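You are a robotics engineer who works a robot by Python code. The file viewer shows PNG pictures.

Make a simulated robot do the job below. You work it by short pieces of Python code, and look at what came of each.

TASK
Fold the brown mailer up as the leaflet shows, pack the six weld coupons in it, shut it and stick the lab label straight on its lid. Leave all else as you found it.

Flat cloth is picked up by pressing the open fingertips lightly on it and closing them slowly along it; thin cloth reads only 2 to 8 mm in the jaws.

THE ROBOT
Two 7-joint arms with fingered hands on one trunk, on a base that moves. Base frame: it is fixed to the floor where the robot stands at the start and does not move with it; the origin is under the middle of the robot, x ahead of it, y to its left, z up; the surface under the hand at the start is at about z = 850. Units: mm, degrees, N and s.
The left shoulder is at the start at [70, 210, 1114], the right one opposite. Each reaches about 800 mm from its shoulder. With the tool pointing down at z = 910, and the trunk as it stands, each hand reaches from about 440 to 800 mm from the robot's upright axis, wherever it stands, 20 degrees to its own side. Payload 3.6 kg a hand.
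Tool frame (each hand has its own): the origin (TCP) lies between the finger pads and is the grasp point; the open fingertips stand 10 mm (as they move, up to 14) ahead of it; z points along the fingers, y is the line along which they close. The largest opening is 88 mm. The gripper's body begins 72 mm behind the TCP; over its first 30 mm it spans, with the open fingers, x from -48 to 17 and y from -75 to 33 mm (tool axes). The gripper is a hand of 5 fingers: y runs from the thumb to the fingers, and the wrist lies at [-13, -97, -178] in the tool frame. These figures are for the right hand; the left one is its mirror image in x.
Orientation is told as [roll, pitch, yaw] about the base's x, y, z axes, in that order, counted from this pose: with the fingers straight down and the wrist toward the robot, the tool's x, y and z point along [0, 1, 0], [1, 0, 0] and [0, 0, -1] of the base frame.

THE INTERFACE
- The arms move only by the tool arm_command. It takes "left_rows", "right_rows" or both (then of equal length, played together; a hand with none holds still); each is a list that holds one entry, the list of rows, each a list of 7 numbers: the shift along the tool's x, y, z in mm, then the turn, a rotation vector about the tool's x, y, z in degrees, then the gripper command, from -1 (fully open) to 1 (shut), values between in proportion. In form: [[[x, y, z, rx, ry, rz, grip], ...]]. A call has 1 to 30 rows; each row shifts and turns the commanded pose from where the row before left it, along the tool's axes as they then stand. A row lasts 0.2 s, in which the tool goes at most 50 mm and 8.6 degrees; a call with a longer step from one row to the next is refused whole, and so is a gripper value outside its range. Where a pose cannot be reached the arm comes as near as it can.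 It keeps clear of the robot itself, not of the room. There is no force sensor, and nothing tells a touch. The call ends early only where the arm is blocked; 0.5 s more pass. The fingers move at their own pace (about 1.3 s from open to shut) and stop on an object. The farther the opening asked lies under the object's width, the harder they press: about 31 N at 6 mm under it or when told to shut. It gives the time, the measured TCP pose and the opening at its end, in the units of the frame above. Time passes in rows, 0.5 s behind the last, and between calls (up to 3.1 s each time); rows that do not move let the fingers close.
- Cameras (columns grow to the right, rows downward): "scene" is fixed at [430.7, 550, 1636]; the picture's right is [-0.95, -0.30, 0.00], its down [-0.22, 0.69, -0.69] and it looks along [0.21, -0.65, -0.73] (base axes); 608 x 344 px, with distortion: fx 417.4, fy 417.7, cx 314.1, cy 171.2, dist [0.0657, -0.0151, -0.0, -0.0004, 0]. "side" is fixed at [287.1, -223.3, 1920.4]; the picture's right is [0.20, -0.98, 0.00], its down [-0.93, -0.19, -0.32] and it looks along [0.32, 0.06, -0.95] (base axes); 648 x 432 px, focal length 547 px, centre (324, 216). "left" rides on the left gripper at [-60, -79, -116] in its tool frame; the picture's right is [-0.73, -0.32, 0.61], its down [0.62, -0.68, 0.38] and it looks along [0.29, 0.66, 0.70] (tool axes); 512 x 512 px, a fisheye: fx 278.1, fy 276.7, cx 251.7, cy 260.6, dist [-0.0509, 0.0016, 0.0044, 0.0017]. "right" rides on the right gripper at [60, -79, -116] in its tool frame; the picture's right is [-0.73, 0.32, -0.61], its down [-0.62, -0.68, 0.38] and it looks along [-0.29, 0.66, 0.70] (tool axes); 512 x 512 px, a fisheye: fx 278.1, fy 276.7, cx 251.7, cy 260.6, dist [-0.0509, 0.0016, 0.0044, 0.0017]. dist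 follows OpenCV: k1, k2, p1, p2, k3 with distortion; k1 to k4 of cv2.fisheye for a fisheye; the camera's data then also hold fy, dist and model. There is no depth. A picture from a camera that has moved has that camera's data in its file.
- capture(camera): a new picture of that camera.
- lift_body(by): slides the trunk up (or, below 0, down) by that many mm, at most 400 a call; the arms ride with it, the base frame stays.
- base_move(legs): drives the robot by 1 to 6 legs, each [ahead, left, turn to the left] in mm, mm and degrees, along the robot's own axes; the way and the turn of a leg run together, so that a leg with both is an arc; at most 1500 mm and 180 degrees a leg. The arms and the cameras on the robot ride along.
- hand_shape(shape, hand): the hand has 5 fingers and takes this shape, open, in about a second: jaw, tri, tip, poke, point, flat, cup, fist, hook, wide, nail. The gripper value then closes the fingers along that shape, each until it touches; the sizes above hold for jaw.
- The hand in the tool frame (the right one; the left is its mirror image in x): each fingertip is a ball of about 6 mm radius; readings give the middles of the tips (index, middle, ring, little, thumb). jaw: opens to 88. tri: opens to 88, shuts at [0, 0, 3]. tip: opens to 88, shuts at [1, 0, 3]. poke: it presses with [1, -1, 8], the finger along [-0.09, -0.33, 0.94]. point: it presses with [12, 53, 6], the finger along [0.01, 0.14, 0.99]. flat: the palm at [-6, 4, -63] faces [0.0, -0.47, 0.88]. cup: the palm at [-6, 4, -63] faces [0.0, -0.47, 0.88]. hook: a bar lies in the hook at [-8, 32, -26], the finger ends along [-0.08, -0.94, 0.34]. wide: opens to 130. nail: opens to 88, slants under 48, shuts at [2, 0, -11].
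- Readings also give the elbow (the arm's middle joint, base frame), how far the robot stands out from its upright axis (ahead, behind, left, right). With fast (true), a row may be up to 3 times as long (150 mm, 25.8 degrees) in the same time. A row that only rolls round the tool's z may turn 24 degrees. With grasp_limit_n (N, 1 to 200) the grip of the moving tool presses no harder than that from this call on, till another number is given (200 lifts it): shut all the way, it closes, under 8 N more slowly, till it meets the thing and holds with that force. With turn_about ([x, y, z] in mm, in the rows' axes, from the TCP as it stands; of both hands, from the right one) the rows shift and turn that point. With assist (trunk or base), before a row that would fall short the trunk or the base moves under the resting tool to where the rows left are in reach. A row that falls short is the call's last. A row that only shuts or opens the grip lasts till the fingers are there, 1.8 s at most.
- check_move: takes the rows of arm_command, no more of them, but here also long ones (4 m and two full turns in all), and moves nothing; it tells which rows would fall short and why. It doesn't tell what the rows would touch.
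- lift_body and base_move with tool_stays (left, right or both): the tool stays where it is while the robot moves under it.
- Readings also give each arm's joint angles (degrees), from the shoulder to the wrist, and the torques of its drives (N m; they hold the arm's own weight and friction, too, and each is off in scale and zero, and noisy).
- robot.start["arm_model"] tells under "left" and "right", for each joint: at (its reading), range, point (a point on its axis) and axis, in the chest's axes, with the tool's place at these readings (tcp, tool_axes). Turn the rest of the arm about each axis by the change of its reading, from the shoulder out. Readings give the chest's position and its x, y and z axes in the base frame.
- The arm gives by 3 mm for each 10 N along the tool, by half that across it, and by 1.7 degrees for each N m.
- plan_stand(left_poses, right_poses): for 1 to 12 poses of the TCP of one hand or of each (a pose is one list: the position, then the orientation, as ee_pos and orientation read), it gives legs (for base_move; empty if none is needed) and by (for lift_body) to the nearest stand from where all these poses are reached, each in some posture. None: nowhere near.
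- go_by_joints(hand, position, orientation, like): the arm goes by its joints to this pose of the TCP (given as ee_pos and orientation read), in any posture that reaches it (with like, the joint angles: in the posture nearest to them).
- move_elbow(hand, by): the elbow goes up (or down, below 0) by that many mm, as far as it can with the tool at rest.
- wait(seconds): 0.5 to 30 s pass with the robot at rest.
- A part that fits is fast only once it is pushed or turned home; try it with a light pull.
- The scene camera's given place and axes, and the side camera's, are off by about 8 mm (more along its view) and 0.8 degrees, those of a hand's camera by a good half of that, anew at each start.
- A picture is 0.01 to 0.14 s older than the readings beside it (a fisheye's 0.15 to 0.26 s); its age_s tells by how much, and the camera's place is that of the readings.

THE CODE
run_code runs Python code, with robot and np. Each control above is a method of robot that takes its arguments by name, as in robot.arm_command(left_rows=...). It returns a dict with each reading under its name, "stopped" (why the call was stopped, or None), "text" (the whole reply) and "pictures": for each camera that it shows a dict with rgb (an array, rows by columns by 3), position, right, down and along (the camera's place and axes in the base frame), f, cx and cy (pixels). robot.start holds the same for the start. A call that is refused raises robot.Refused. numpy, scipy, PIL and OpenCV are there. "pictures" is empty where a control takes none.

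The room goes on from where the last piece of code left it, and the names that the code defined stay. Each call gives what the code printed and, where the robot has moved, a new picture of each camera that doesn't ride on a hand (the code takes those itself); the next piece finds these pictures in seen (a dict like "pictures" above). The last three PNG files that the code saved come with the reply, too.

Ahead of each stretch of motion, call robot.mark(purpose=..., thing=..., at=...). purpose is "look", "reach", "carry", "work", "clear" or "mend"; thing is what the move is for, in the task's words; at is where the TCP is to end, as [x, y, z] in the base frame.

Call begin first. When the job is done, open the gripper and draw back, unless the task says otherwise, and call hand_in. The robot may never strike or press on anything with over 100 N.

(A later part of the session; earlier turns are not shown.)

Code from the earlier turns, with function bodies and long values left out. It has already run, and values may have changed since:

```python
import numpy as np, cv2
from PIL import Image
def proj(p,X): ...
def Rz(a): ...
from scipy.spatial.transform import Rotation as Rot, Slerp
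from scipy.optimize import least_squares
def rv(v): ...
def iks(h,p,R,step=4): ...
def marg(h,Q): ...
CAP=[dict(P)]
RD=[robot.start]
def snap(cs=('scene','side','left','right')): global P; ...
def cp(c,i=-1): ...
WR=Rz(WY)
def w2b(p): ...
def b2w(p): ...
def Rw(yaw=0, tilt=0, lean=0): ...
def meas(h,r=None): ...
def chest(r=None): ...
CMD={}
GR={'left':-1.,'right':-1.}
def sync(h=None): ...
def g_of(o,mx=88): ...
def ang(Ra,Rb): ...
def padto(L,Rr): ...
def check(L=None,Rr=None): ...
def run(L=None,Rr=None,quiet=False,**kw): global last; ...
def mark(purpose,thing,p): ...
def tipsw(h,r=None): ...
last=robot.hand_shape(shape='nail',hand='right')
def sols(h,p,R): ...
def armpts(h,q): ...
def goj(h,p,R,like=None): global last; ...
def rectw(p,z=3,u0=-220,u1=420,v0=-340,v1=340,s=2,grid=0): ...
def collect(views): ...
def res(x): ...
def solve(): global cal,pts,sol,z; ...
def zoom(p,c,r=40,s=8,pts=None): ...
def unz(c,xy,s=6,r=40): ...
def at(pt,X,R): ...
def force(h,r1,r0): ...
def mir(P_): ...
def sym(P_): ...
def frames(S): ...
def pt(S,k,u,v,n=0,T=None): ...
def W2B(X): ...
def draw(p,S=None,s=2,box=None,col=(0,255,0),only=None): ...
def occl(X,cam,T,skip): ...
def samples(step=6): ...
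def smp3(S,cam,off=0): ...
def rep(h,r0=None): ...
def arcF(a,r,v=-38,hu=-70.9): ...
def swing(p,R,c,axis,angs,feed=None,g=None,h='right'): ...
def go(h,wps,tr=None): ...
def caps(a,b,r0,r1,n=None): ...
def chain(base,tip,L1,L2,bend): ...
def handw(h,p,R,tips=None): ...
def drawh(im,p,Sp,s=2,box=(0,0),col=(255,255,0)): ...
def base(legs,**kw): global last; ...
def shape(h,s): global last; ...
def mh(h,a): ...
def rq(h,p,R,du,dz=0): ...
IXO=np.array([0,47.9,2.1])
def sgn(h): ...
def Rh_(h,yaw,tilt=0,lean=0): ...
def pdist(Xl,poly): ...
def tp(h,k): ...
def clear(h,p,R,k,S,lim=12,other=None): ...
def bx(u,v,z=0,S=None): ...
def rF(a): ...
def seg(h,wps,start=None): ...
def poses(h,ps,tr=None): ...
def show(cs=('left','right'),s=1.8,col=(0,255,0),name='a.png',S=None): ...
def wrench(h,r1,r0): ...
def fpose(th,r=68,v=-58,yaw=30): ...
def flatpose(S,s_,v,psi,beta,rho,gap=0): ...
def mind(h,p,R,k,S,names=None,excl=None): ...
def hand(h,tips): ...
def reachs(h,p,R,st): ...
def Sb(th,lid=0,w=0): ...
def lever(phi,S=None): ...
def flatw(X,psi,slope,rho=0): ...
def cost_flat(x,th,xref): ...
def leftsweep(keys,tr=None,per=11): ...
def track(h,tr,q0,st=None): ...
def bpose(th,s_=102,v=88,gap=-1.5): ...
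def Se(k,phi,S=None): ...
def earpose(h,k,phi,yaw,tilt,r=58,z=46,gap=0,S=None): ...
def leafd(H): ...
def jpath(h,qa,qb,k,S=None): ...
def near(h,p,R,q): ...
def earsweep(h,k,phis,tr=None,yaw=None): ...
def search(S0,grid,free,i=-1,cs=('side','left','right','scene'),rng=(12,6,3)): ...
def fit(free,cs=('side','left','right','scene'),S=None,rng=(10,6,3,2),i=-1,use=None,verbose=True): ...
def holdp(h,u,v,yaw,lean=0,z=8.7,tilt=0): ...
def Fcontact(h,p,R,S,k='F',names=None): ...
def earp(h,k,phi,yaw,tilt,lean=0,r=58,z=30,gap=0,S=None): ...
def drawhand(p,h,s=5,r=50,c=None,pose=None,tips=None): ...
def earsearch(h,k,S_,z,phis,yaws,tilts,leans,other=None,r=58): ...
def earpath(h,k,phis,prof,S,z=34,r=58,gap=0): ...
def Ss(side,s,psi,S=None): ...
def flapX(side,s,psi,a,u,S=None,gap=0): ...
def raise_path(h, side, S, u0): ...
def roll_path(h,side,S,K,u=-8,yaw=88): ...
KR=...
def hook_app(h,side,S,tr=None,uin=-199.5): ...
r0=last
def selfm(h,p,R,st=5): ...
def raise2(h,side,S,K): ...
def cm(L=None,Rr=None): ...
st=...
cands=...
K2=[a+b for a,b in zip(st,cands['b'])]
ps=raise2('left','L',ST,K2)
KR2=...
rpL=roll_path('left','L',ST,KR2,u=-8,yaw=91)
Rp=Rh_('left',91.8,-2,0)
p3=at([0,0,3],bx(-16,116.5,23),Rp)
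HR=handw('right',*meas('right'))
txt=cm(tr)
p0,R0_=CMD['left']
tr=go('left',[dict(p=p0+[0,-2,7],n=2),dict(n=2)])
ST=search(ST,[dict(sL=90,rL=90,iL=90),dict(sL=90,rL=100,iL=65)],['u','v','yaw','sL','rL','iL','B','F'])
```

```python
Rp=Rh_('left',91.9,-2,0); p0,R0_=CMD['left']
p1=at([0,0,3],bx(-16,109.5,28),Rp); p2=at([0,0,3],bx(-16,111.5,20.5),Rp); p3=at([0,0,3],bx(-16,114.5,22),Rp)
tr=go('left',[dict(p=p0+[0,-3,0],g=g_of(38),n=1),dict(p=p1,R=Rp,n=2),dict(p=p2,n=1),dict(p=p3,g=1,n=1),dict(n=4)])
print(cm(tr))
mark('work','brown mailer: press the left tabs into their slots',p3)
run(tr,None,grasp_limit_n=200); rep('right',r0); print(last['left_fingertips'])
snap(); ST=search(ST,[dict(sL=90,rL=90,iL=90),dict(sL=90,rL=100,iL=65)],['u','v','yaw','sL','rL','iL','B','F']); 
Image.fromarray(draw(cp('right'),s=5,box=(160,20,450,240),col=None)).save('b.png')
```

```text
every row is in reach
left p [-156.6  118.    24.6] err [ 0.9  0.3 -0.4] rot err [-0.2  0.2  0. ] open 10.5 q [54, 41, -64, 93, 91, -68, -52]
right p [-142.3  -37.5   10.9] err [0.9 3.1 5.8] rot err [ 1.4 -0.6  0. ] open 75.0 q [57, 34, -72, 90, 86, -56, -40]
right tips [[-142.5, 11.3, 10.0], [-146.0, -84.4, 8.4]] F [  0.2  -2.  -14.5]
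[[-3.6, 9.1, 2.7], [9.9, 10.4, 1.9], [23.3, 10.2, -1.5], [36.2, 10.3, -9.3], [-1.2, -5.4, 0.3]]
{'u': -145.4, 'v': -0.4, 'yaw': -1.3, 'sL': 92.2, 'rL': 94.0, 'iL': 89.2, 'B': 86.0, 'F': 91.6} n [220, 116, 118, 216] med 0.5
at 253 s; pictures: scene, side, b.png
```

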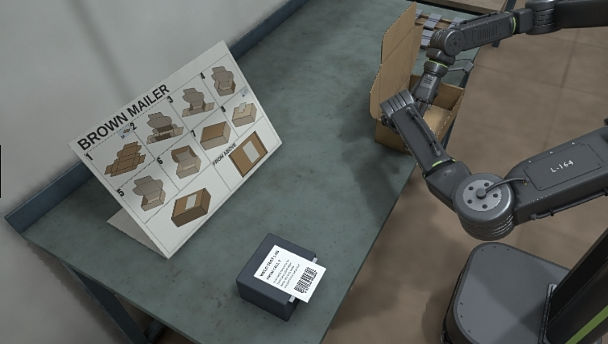

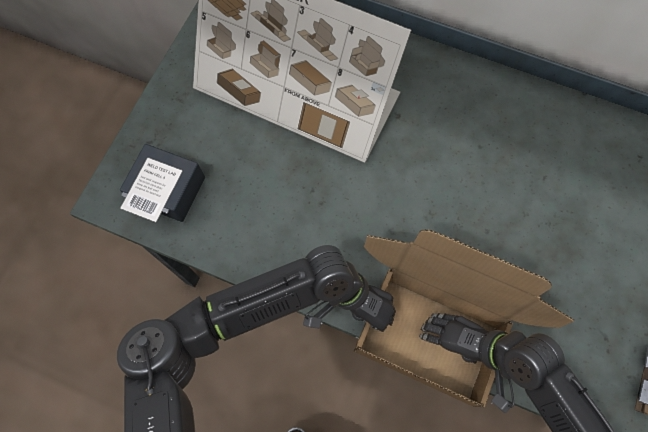

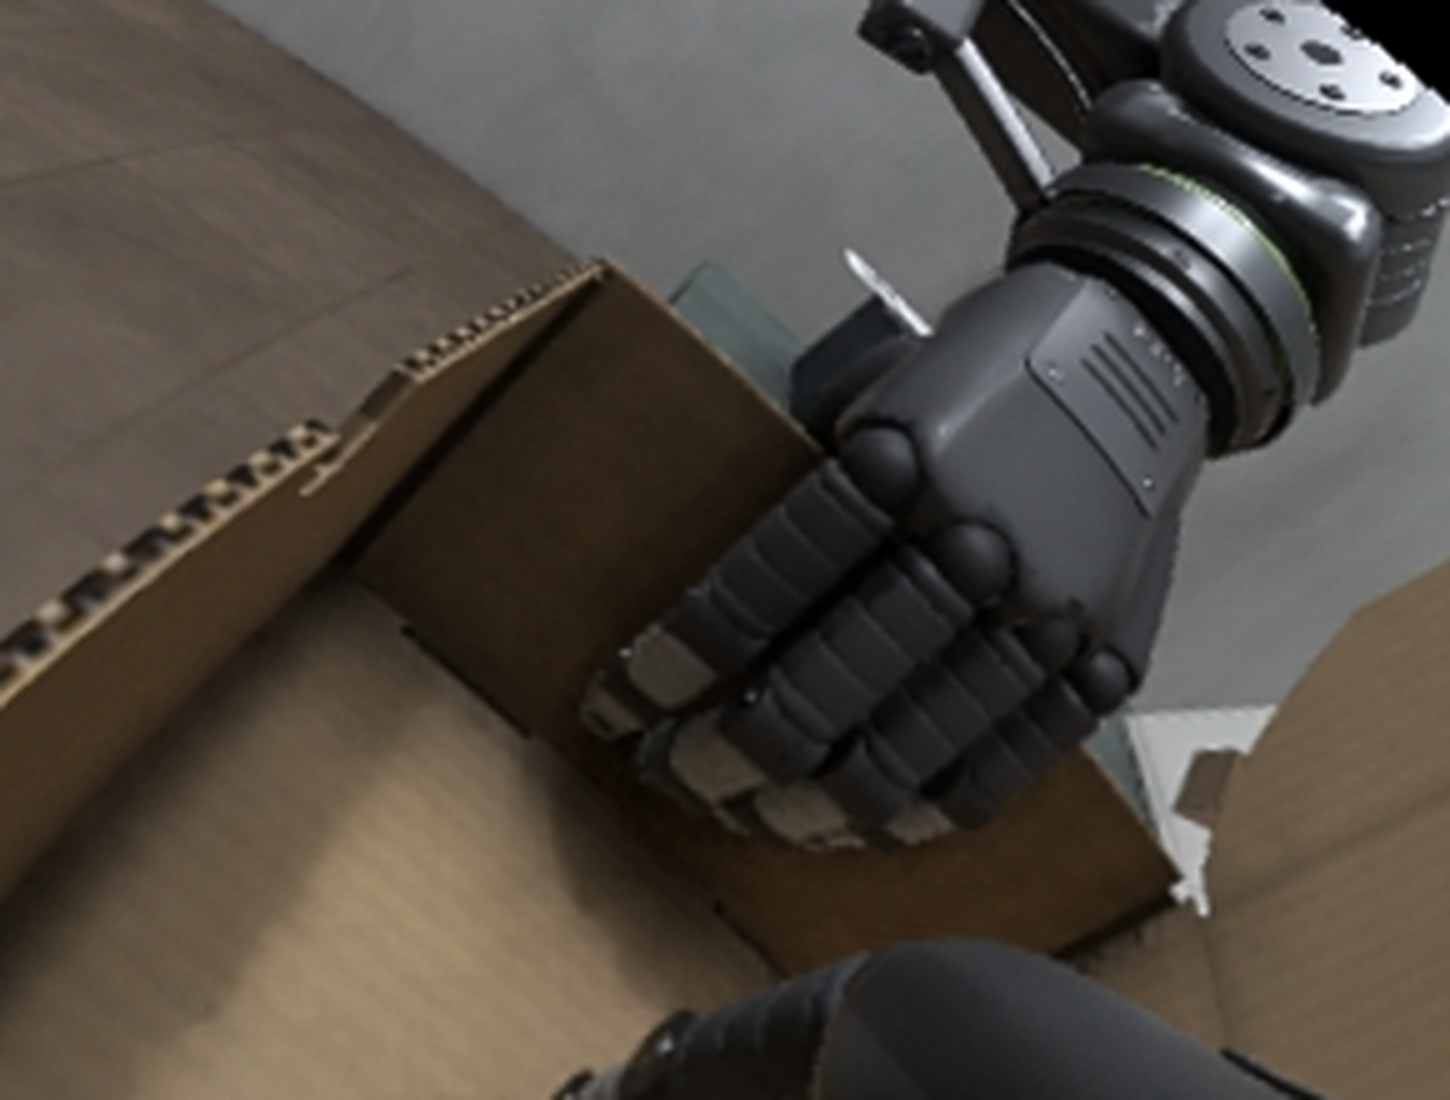

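```python
ST.update(sL=90.5,rL=90,iL=90)
p=cp('scene',0); a=rectw(p,28,-160,140,-660,-340,3,50); 
print(type(a), np.array(a).shape)
best=[]
for i in range(len(CAP)):
    for c_ in ('left','right'):
        if c_ not in CAP[i]: continue
        p=cp(c_,i); X=w2b([0,-490,30]); d=X-p['position']; D=np.linalg.norm(d); cs=d@p['along']/D
        if cs>0.55: best.append((round(-d[2]/D/D*1000,2),i,c_,int(D),round(cs,2)))
print(sorted(best,reverse=True)[:8])
i,c_=sorted(best,reverse=True)[0][1:3]
b=rectw(cp(c_,i),28,-160,140,-660,-340,3,50)
Image.fromarray(np.hstack([np.array(a),np.array(b)])).save('a.png')
q=proj(cp(c_,i),w2b([0,-490,30])[None])[0]; Image.fromarray(draw(cp(c_,i),s=6,box=(int(q[0]-90),int(q[1]-90),int(q[0]+90),int(q[1]+90)),col=None)).save('b.png')
print(last['stands_out'] if 'stands_out' in last else [k for k in last])
```

```text
<class 'numpy.ndarray'> (900, 960, 3)
[(np.float64(1.82), 1, 'right', 414, np.float64(0.92)), (np.float64(0.81), 16, 'right', 358, np.float64(0.67)), (np.float64(0.62), 2, 'right', 549, np.float64(0.63)), (np.float64(0.6), 0, 'right', 721, np.float64(0.62)), (np.float64(0.43), 22, 'right', 571, np.float64(0.55)), (np.float64(0.43), 21, 'right', 566, np.float64(0.56)), (np.float64(0.42), 23, 'right', 583, np.float64(0.69)), (np.float64(0.42), 9, 'right', 560, np.float64(0.62))]
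['stopped', 'text', 't', 'left_ee_pos', 'left_orientation', 'left_opening', 'left_shape', 'left_fingertips', 'left_joint angles', 'left_joint torques', 'left_elbow', 'right_ee_pos', 'right_orientation', 'right_opening', 'right_shape', 'right_fingertips', 'right_joint angles', 'right_joint torques', 'right_elbow', "left joints allow a turn about the tool's z of", 'trunk travel left (down, up)', 'robot x, y, heading', 'stands out', 'chest position', 'chest axes', 'pictures']
at 253 s; pictures: a.png, b.png
```

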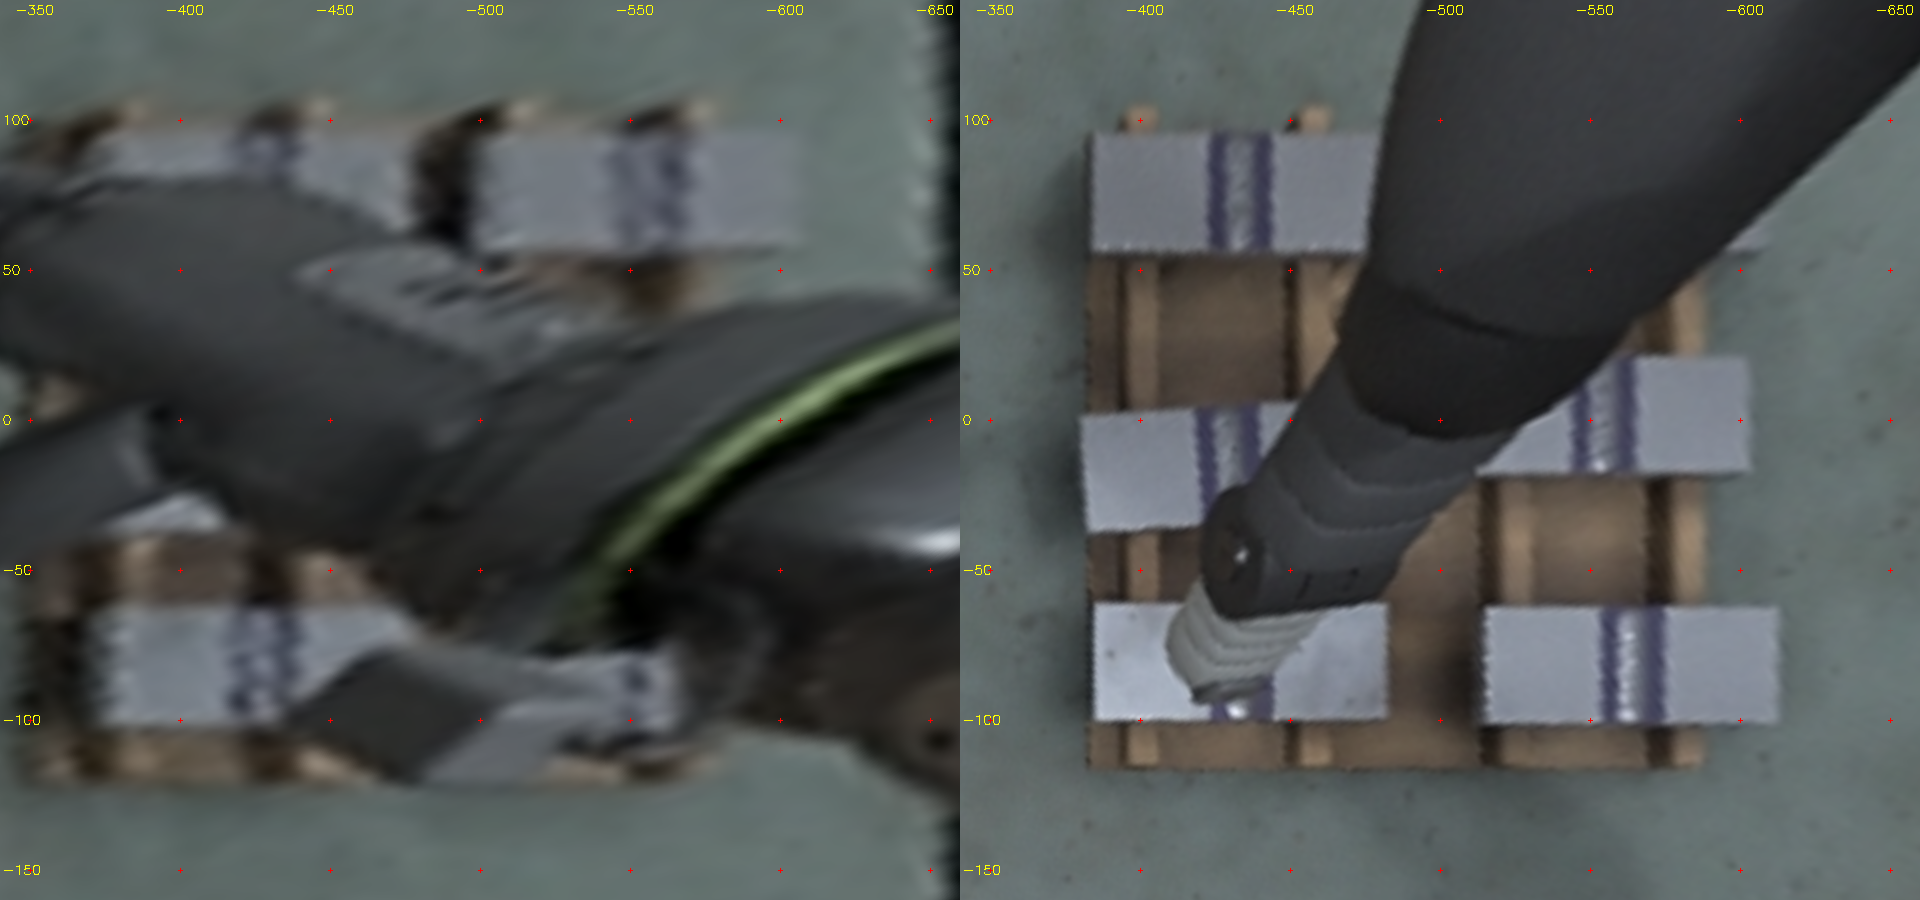

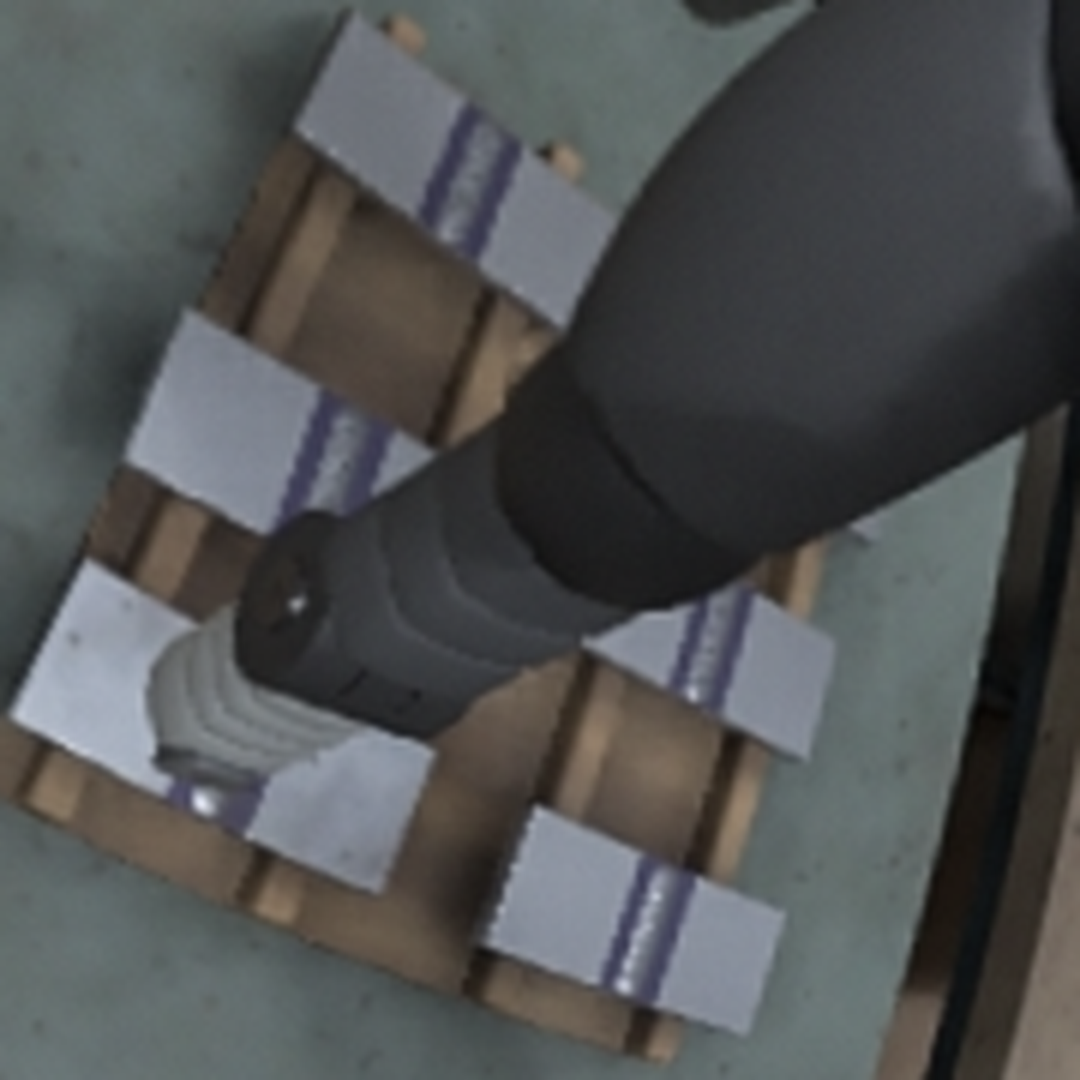

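```python
print(last['stands out'],last['robot x, y, heading'],last['trunk travel left (down, up)'],b2w(chest()[0]), b2w(np.r_[last['robot x, y, heading'][:2],850]))
CP0=[(-80,-434),(-15,-431),(76,-434),(-81,-563),(2,-555),(76,-558)]
def bm(h,p,R,st):
    du,dv,turn,dz=st; c,A=chest(); c=c+[0,0,dz]+WR@[du,dv,0]; A=Rz(turn)@A
    Q=iks(h,A.T@(w2b(p)-c),A.T@WR@R,6)
    if len(Q)==0: return -99
    Q=Q[Q[:,5]<0]; return int(marg(h,Q).max())
for st_ in [(0,0,0,0),(40,-100,0,0),(60,-150,0,0),(60,-150,0,-50),(80,-200,0,0),(100,-150,0,0),(40,-60,-15,0),(60,-100,-10,0)]:
    a=[bm('right',np.array([u,v,28.]),Rw(0),st_) for u,v in CP0]
    b0=[bm('right',np.array([-85+du,-10+dv,z]),Rw(0),st_) for du,dv,z in ((-30,0,10),(28,0,10),(0,0,120))]
    b9=[bm('right',np.array([-85,-10+dv,z]),Rw(90),st_) for dv,z in ((-55,10),(55,10),(0,120))]
    print(st_,a,b0,b9)
```

```text
[557.0, 267.0, 471.0, 430.0] [-54.2, -301.7, -11.1] [-735.0, 205.0] [-6.41423565e+02  3.64329326e-01  3.48100000e+02] [-6.40382865e+02 -3.30267813e+00 -4.00000000e-01]
(0, 0, 0, 0) [47, 47, -99, 47, -99, -99] [19, 25, 22] [33, 34, 31]
(40, -100, 0, 0) [38, 41, 43, 49, 48, 28] [17, 19, 20] [39, 23, 34]
(60, -150, 0, 0) [30, 37, 41, 42, 45, 46] [11, 13, 13] [36, 16, 29]
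(60, -150, 0, -50) [26, 32, 37, 38, 41, 42] [11, 14, 14] [37, 18, 30]
(80, -200, 0, 0) [23, 31, 37, 32, 42, 43] [5, 7, 6] [30, 6, 22]
(100, -150, 0, 0) [21, 34, 39, 34, 45, 46] [8, 11, 11] [39, 20, 32]
(40, -60, -15, 0) [42, 43, -99, 47, 31, -99] [12, 12, 13] [24, 3, 19]
(60, -100, -10, 0) [37, 40, 43, 46, 46, -99] [11, 12, 12] [29, 9, 23]
at 253 s; pictures: none, as the robot has not moved
```

```python
pL,RL=CMD['left']; pR,RR=CMD['right']
pL2=pL+[58,-6,0]
L=go('left',[dict(n=3),dict(p=pL2,n=4),dict(n=1),dict(p=pL2+[0,-4,2],g=g_of(40),n=3),dict(p=pL2+[-2,-3,50],g=g_of(52),n=2),dict(p=pL2+[-12,12,88],R=Rh_('left',87,0),g=g_of(64),n=1),dict(p=np.array([-240,320,135.]),R=Rh_('left',60,10),g=-1,n=6)])
Rr=go('right',[dict(p=pR+[0,2,20],n=1),dict(p=pR+[-2,0,66],g=g_of(80),n=1),dict(p=pR+[-8,-12,108],R=Rw(80),g=g_of(72),n=1),dict(p=np.array([-175,-190,130.]),R=Rw(45),g=g_of(60),n=5),dict(p=np.array([-165,-330,125.]),R=Rw(2),g=g_of(54),n=6)])
L,Rr=padto(L,Rr)
for j,(x,y) in enumerate(zip(L,Rr)):
    f=np.clip((j-2)/4,0,1); S_=dict(ST,u=ST['u']+58*f,v=ST['v']-6*f)
    print(j,clear('left',x[0],x[1],float((1-x[2])*44),S_,lim=5) if j>9 else '',clear('right',y[0],y[1],float((1-y[2])*44),S_,lim=8))
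txt=cm(L,Rr); print(txt)
if txt.startswith('every'):
    mark('carry','brown mailer: slide it back onto the bench',pL2)
    run(L[:8],Rr[:8],quiet=True)
    mark('clear','brown mailer',L[-1][0])
    run(L[8:],Rr[8:])
    snap(); ST=search(dict(ST,u=-87,v=-6),[dict(yaw=a) for a in (-4,0,4)],['u','v','yaw','B','F','lid','sL','sR']); show()
```

```text
0  {}
1  {}
2  {}
3  {}
4  {}
5  {}
6  {}
7  {}
8  {}
9  {}
10 {'eFL': (5, (-1, -24, -42)), 'sL': (3, (-1, -23, -52)), 'rL': (4, (-1, 13, -67)), 'iL': (4, (-1, 13, -67))} {}
11 {} {}
12 {} {}
13 {} {}
14 {} {}
15 {} {}
16 {} {}
17 {} {}
18 {} {}
19 {} {}
every row is in reach
left p [-240.   321.2  135.8] err [-0.   1.2  0.8] rot err [-0.1 -0.1  0.1] open 81.5 q [50, 95, -62, 117, 127, -44, -58]
right p [-166.1 -329.4  125.8] err [-1.1  0.6  0.8] rot err [0.2 0.  0. ] open 54.0 q [55, 82, -61, 122, 57, -59, 46]
{'u': -80.5, 'v': -7.9, 'yaw': 2.0, 'B': 86.0, 'F': 90.9, 'lid': -1.0, 'sL': 92.0, 'sR': 91.5} n [240, 178, 88, 253] med 0.56
at 261 s; pictures: scene, side, a.png
```

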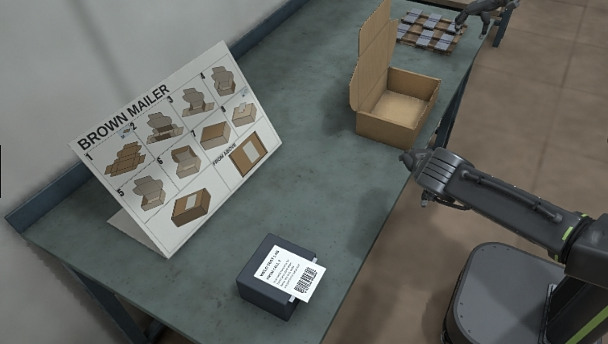

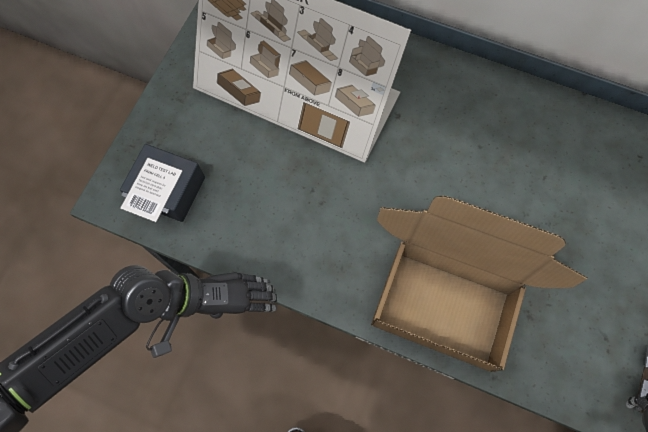

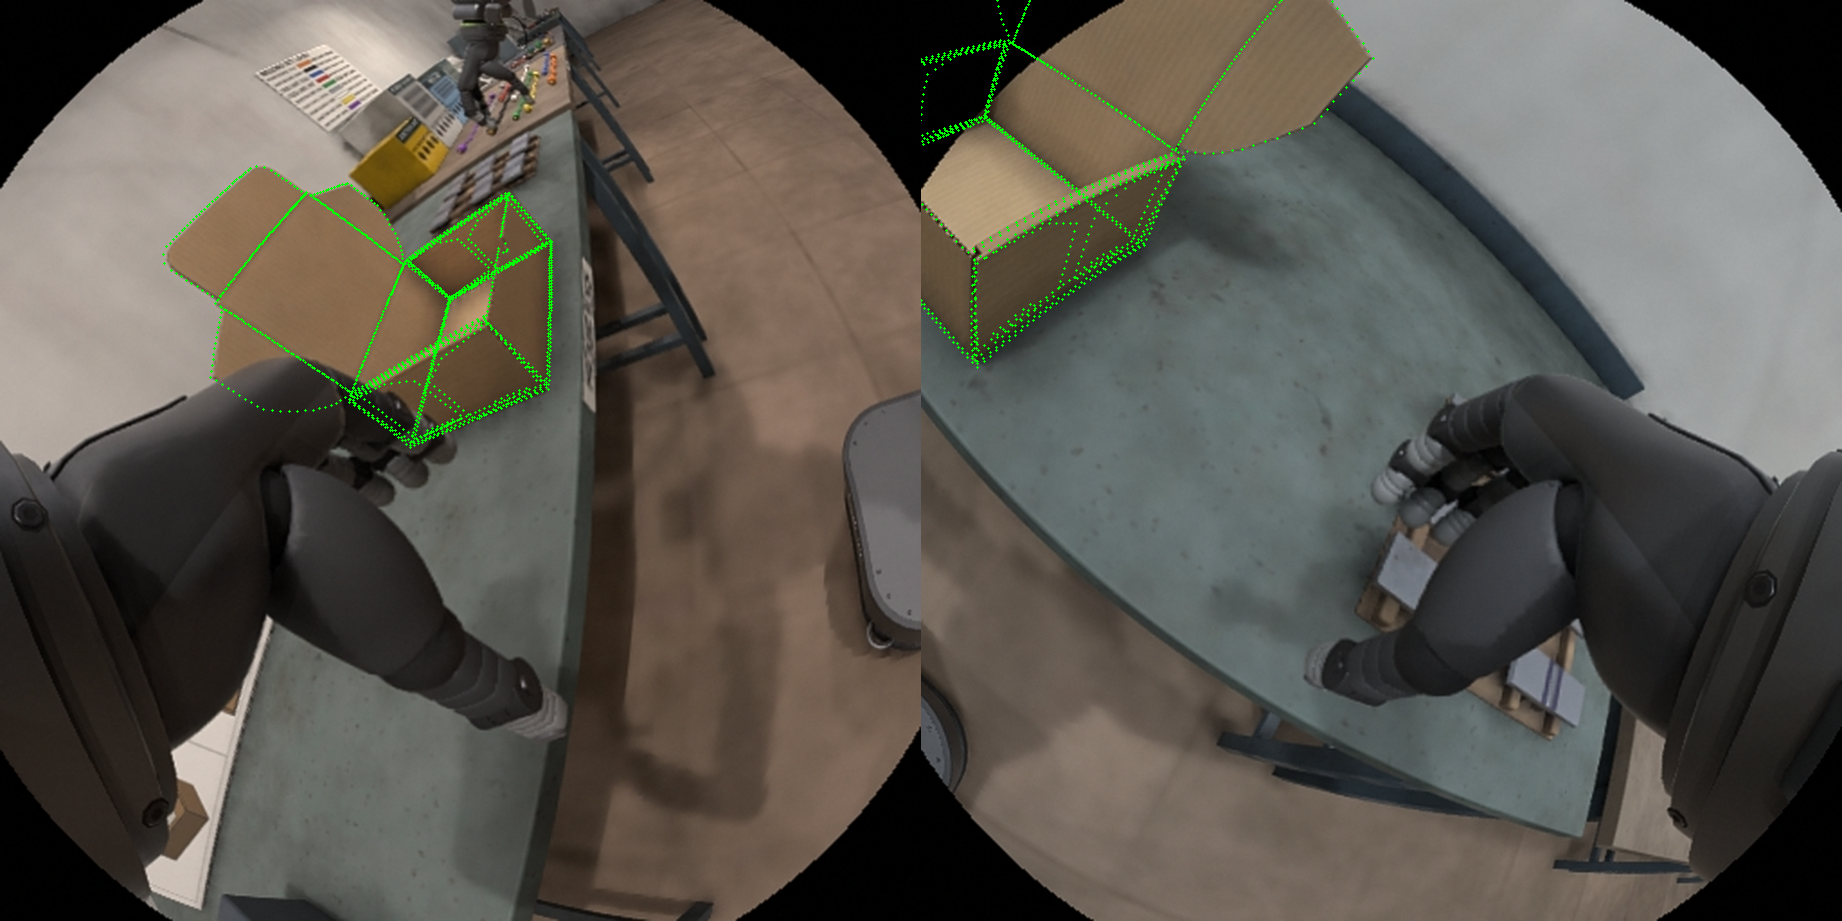

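```python
mark('reach','weld coupon 1',np.array([-118,-441,125.]))
base([[48,-112,0]]); sync()
snap()
p=cp('right'); q=proj(p,w2b([-40,-480,26])[None])[0]
Image.fromarray(draw(p,s=4.5,box=(int(q[0]-130),int(q[1]-130),int(q[0]+110),int(q[1]+110)),col=None)).save('a.png')
Image.fromarray(np.hstack([rectw(cp('scene'),26,-160,140,-660,-340,3,50),rectw(p,26,-160,140,-660,-340,3,50)])).save('b.png')
```

```text
None chest [-591.6 -111.8  346.3] turn -0.09
left p [-189.9  208.8  136.1] err [0.7 1.2 1.1] rot err [-0.   0.1  0. ] open 81.4 q [50, 95, -62, 117, 127, -45, -58]
right p [-117.  -440.5  124. ] err [-0.3  1.9 -1. ] rot err [0.3 0.  0. ] open 54.0 q [55, 82, -61, 123, 57, -59, 46]
at 263 s; pictures: scene, side, a.png, b.png
```

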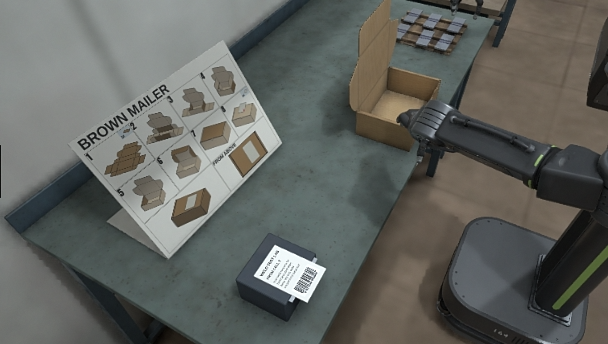

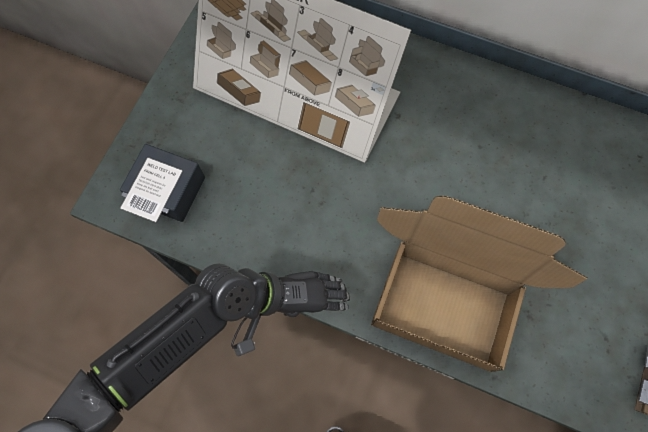

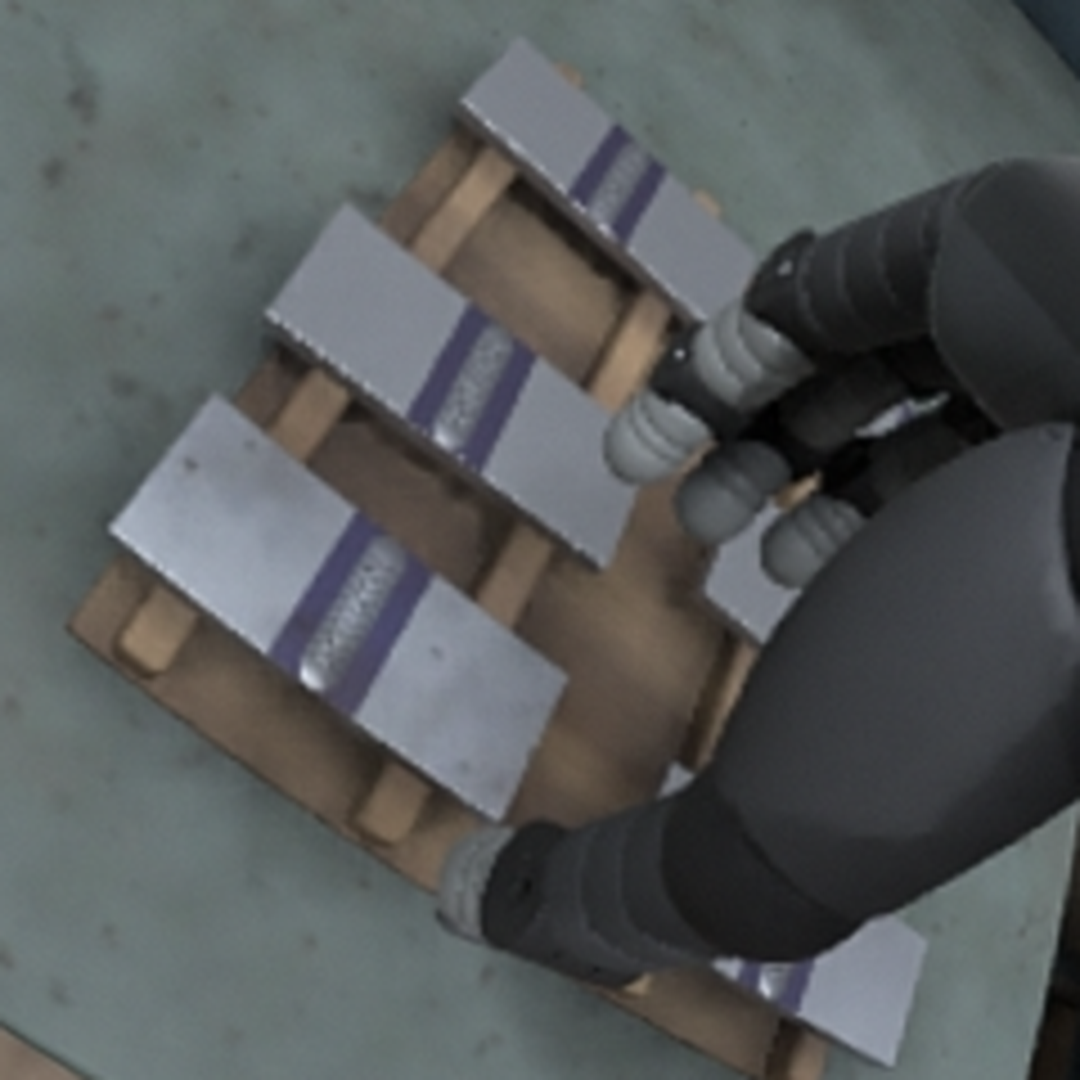

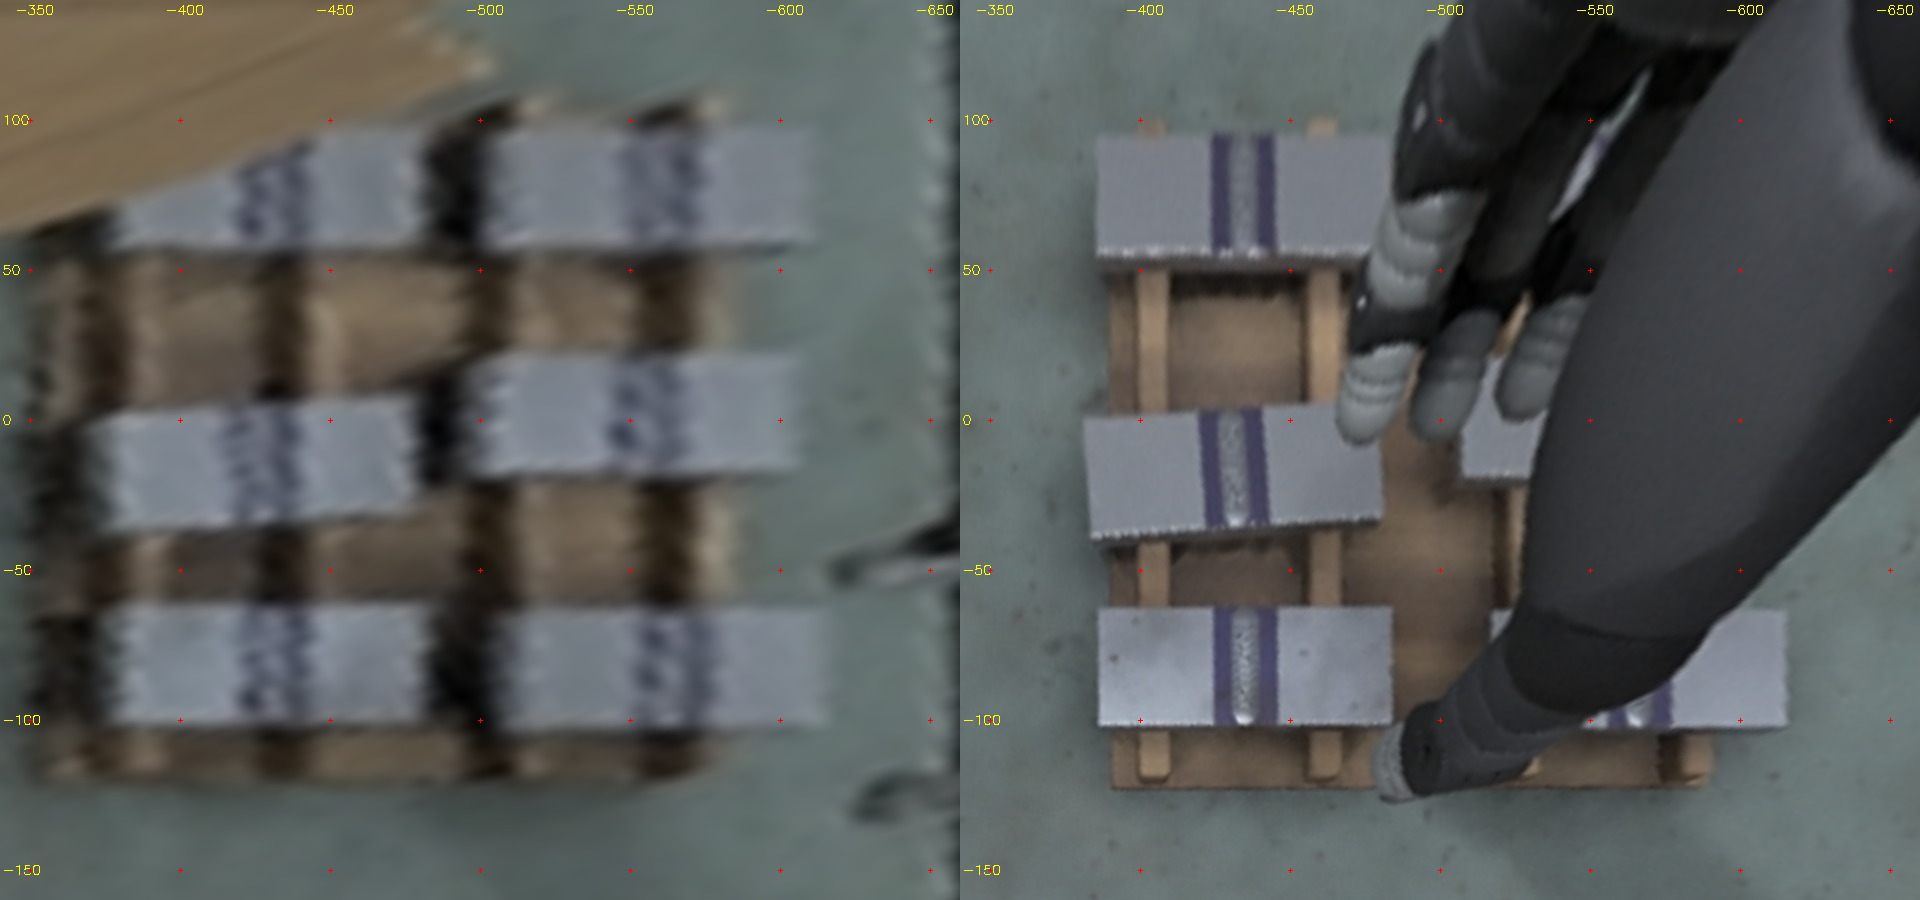

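```python
CPS=np.array([[-81.5,-436,0],[-15.5,-432,3.3],[76.5,-436,0],[-82,-567,0],[2,-557,0],[77,-560,0]],float)
def cedge(x,idx):
    z,Ln,Wd=x[:3]; out=[];nr=[]
    for j,k in enumerate(idx):
        u,v,a=x[3+3*j:6+3*j]; M=Rz(a)
        for (n,h,l) in (([1,0],Wd/2,Ln/2),([-1,0],Wd/2,Ln/2),([0,1],Ln/2,Wd/2),([0,-1],Ln/2,Wd/2)):
            n=np.r_[n,0.]; t=np.r_[-n[1],n[0],0]; N=12 if n[0] else 6
            for s in np.linspace(-.88,.88,N): out.append(np.array([u,v,z])+M@(n*h+t*l*s)); nr.append(M@n)
    return np.array(out),np.array(nr)
def cfit(views,idx,x0,fixed=(),rngs=(5,3,2)):
    x=np.array(x0,float)
    for rg in rngs:
        D=[]
        for c_,i in views:
            p=cp(c_,i); rd=last if i==-1 else RD[i]; cam=b2w(p['position']); X,N=cedge(x,idx); XB=W2B(X); q=proj(p,XB)
            T=np.c_[-N[:,1],N[:,0],N[:,2]]; tn=proj(p,W2B(X+T))-q; on=proj(p,W2B(X+N))-q; nn=np.c_[-tn[:,1],tn[:,0]]/np.linalg.norm(tn,axis=1)[:,None]; nn*=np.sign((nn*on).sum(1))[:,None]
            H,W=p['rgb'].shape[:2]; dist=np.linalg.norm(X-cam,axis=1); ok=(q[:,0]>3)&(q[:,0]<W-4)&(q[:,1]>3)&(q[:,1]<H-4)
            HH=np.vstack([handw(h,*meas(h,rd),rd[h+'_fingertips']) for h in ('left','right')])
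            dr=(X-cam)/dist[:,None]; hc=HH[:,:3]-cam; tt=dr@hc.T; dd=np.sqrt(np.maximum((hc**2).sum(1)[None]-tt**2,0)); ok&=~((dd<HH[None,:,3]+3)&(tt>25)&(tt<dist[:,None])).any(1)
            ts=np.arange(-10,10.01,.1); G=(q[:,None,:]+ts[None,:,None]*nn[:,None,:]).astype(np.float32)
            col=cv2.remap(cv2.GaussianBlur(p['rgb'].astype(np.float32),(0,0),.5),G[...,0],G[...,1],cv2.INTER_CUBIC)[...,2]
            g=-np.gradient(col,axis=1)*10; lim=np.maximum(1.3,rg*p['f']/dist); g[np.abs(ts)[None]>lim[:,None]]=0; j=g.argmax(1); ok&=(g.max(1)>10)&(np.abs(ts[j])<lim-.2)
            D.append((p,ok,nn,(q*nn).sum(1)+ts[j],dist/p['f']))
        fr=[k for k in range(len(x)) if k not in fixed]
        def rs(y):
            xx=x.copy(); xx[fr]=y; XB=W2B(cedge(xx,idx)[0]); return np.concatenate([(((proj(p,XB)*nn).sum(1)-tg)*mm/(0.6+0.4*mm))[ok] for p,ok,nn,tg,mm in D]+[(y-x[fr])*.05])
        so=least_squares(rs,x[fr],loss='cauchy',f_scale=.8); x[fr]=so.x
    print('n',[int(d[1].sum()) for d in D],'med',np.median(np.abs(so.fun)).round(2),x[:3].round(1),x[3:].reshape(-1,3).round(1).tolist()); return x
x0=np.r_[23,100,40,CPS.ravel()]
xa=cfit([('right',-1),('right',-2),('right',1)],range(6),x0)
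xb=cfit([('right',-1),('right',-2),('right',1),('scene',-1),('scene',-2),('side',-1)],range(6),x0)
xc=cfit([('right',-1),('right',-2)],range(6),x0)
p=cp('left',-1); q=proj(p,w2b([0,-450,20])[None])[0]; p2=cp('right',16); q2=proj(p2,w2b([0,-450,20])[None])[0]
Image.fromarray(np.hstack([draw(p,s=6,box=(int(q[0]-75),int(q[1]-75),int(q[0]+75),int(q[1]+75)),col=None),draw(p2,s=4.5,box=(int(q2[0]-100),int(q2[1]-100),int(q2[0]+100),int(q2[1]+100)),col=None)])).save('a.png')
```

```text
n [103, 36, 113] med 0.27 [ 20.5 100.4  39.9] [[-78.8, -436.6, 0.2], [-11.6, -432.5, 3.9], [81.0, -436.5, -0.1], [-80.0, -570.7, 0.2], [5.8, -560.6, -0.1], [77.0, -560.0, 0.0]]
n [101, 37, 114, 204, 183, 7] med 0.37 [ 22.1 101.5  39.7] [[-79.8, -436.9, 0.4], [-12.8, -433.2, 3.7], [79.7, -436.9, 0.1], [-80.9, -568.4, 0.1], [4.2, -559.4, 0.8], [79.6, -564.6, 1.2]]
n [102, 35] med 0.23 [ 18.9 100.9  40.6] [[-78.1, -436.9, 0.4], [-10.0, -432.6, 4.3], [83.8, -435.9, 0.5], [-79.0, -571.9, 0.3], [6.0, -561.7, -1.7], [77.0, -560.0, 0.0]]
at 263 s; pictures: a.png
```

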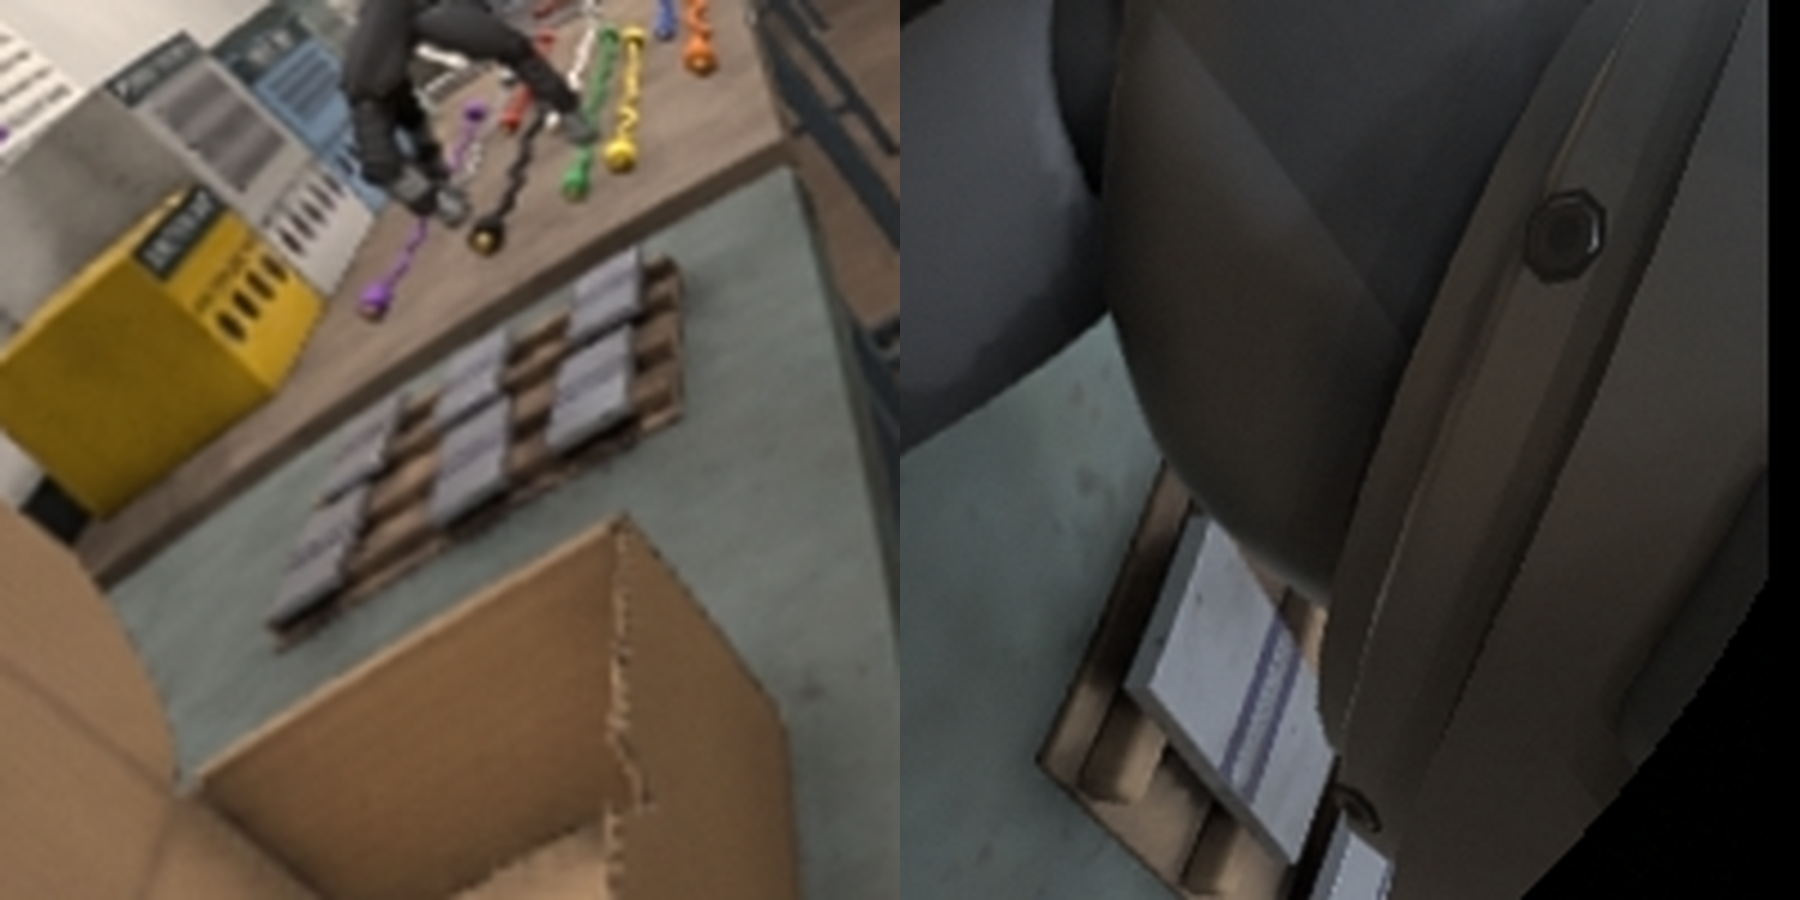

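```python
from scipy.interpolate import PchipInterpolator
def flow(h,wps,tr=None,v=44,w=8.0,ease=(.45,.35),dg=.28):
    """smooth rows through waypoints (p,R[,g]); ease = share of full speed in the first and last row"""
    tr=list(tr or []); s=tr[-1] if tr else (CMD[h][0],CMD[h][1],GR[h]); W=[s]
    for x in wps: W.append((np.asarray(x[0],float),x[1] if x[1] is not None else W[-1][1],x[2] if len(x)>2 else W[-1][2]))
    c=np.r_[0,np.cumsum([max(np.linalg.norm(a[0]-b[0])/v,ang(a[1],b[1])/w,abs(a[2]-b[2])/dg,.05) for a,b in zip(W,W[1:])])]
    Rm=W[len(W)//2][1]
    Y=np.array([np.r_[x[0],np.degrees(Rot.from_matrix(x[1]@Rm.T).as_rotvec()),x[2]] for x in W]); f=PchipInterpolator(c,Y)
    t=np.linspace(0,c[-1],600); y=f(t); d=np.diff(y,axis=0)
    cost=np.r_[0,np.cumsum(np.maximum(np.maximum(np.linalg.norm(d[:,:3],axis=1)/v,np.linalg.norm(d[:,3:6],axis=1)/w),np.abs(d[:,6])/dg)+1e-9)]
    for n in range(1,200):
        st=np.ones(n); k=np.arange(n); st=np.minimum(np.minimum(1,ease[0]*(k+1)),ease[1]*(n-k))
        if st.sum()>=cost[-1]: break
    for yy in f(np.interp(np.cumsum(st)/st.sum()*cost[-1],cost,t)): tr.append((yy[:3],rv(yy[3:6])@Rm,float(np.clip(yy[6],-1,1))))
    return tr
CX=np.array([[-79.2,-436.7,.2],[-12,-432.7,3.9],[80.5,-436.6,0],[-80.2,-569.8,.2],[5.2,-560.2,.2],[80,-565,1]]); ZC=21.
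def gpose(k,dz=0):
    R=Rw(CX[k,2]); return at([-4,-.5,2.7],[CX[k,0],CX[k,1],ZC-2.5+dz],R),R
g0=gpose(0,26)
tr=flow('right',[(gpose(0,62)[0]+[-6,0,0],g0[1]),g0+(g_of(54),)]); print(len(tr))
run(None,tr)
snap(('right','scene')); xa=cfit([('right',-1),('right',-2),('right',1)],range(5),np.r_[ZC,100,40,CX[:5].ravel()],fixed=(1,2))
xa=cfit([('right',-1)],range(3),np.r_[ZC,100,40,CX[:3].ravel()],fixed=(1,2))
Image.fromarray(draw(cp('right'),s=3.5,box=(150,130,450,430),col=None)).save('a.png'); print(last['right_fingertips'])
```

```text
4
left p [-190.2  212.   136.1] err [-0.3  3.2  0. ] rot err [-0.1 -0.  -0. ] open 81.4 q [50, 95, -62, 117, 127, -44, -58]
right p [ -77.8 -431.8   47.6] err [0.9 0.9 0.4] rot err [-0.3 -0.2 -0.3] open 54.0 q [49, 71, -64, 111, 45, -55, 50]
n [89, 105, 116] med 0.34 [ 20.4 100.   40. ] [[-78.9, -437.4, 0.4], [-11.6, -433.4, 3.9], [81.1, -436.9, 0.5], [-80.0, -571.6, 0.2], [5.8, -560.6, -0.2]]
n [55] med 0.18 [ 20.4 100.   40. ] [[-79.1, -437.7, 0.5], [-12.3, -433.9, 3.5], [80.6, -437.4, 0.1]]
[[4.7, 33.0, 2.6], [-9.6, 32.8, 2.7], [-22.6, 34.0, 0.2], [-36.4, 35.0, -10.1], [0.1, -34.0, 2.7]]
at 267 s; pictures: scene, side, a.png
```

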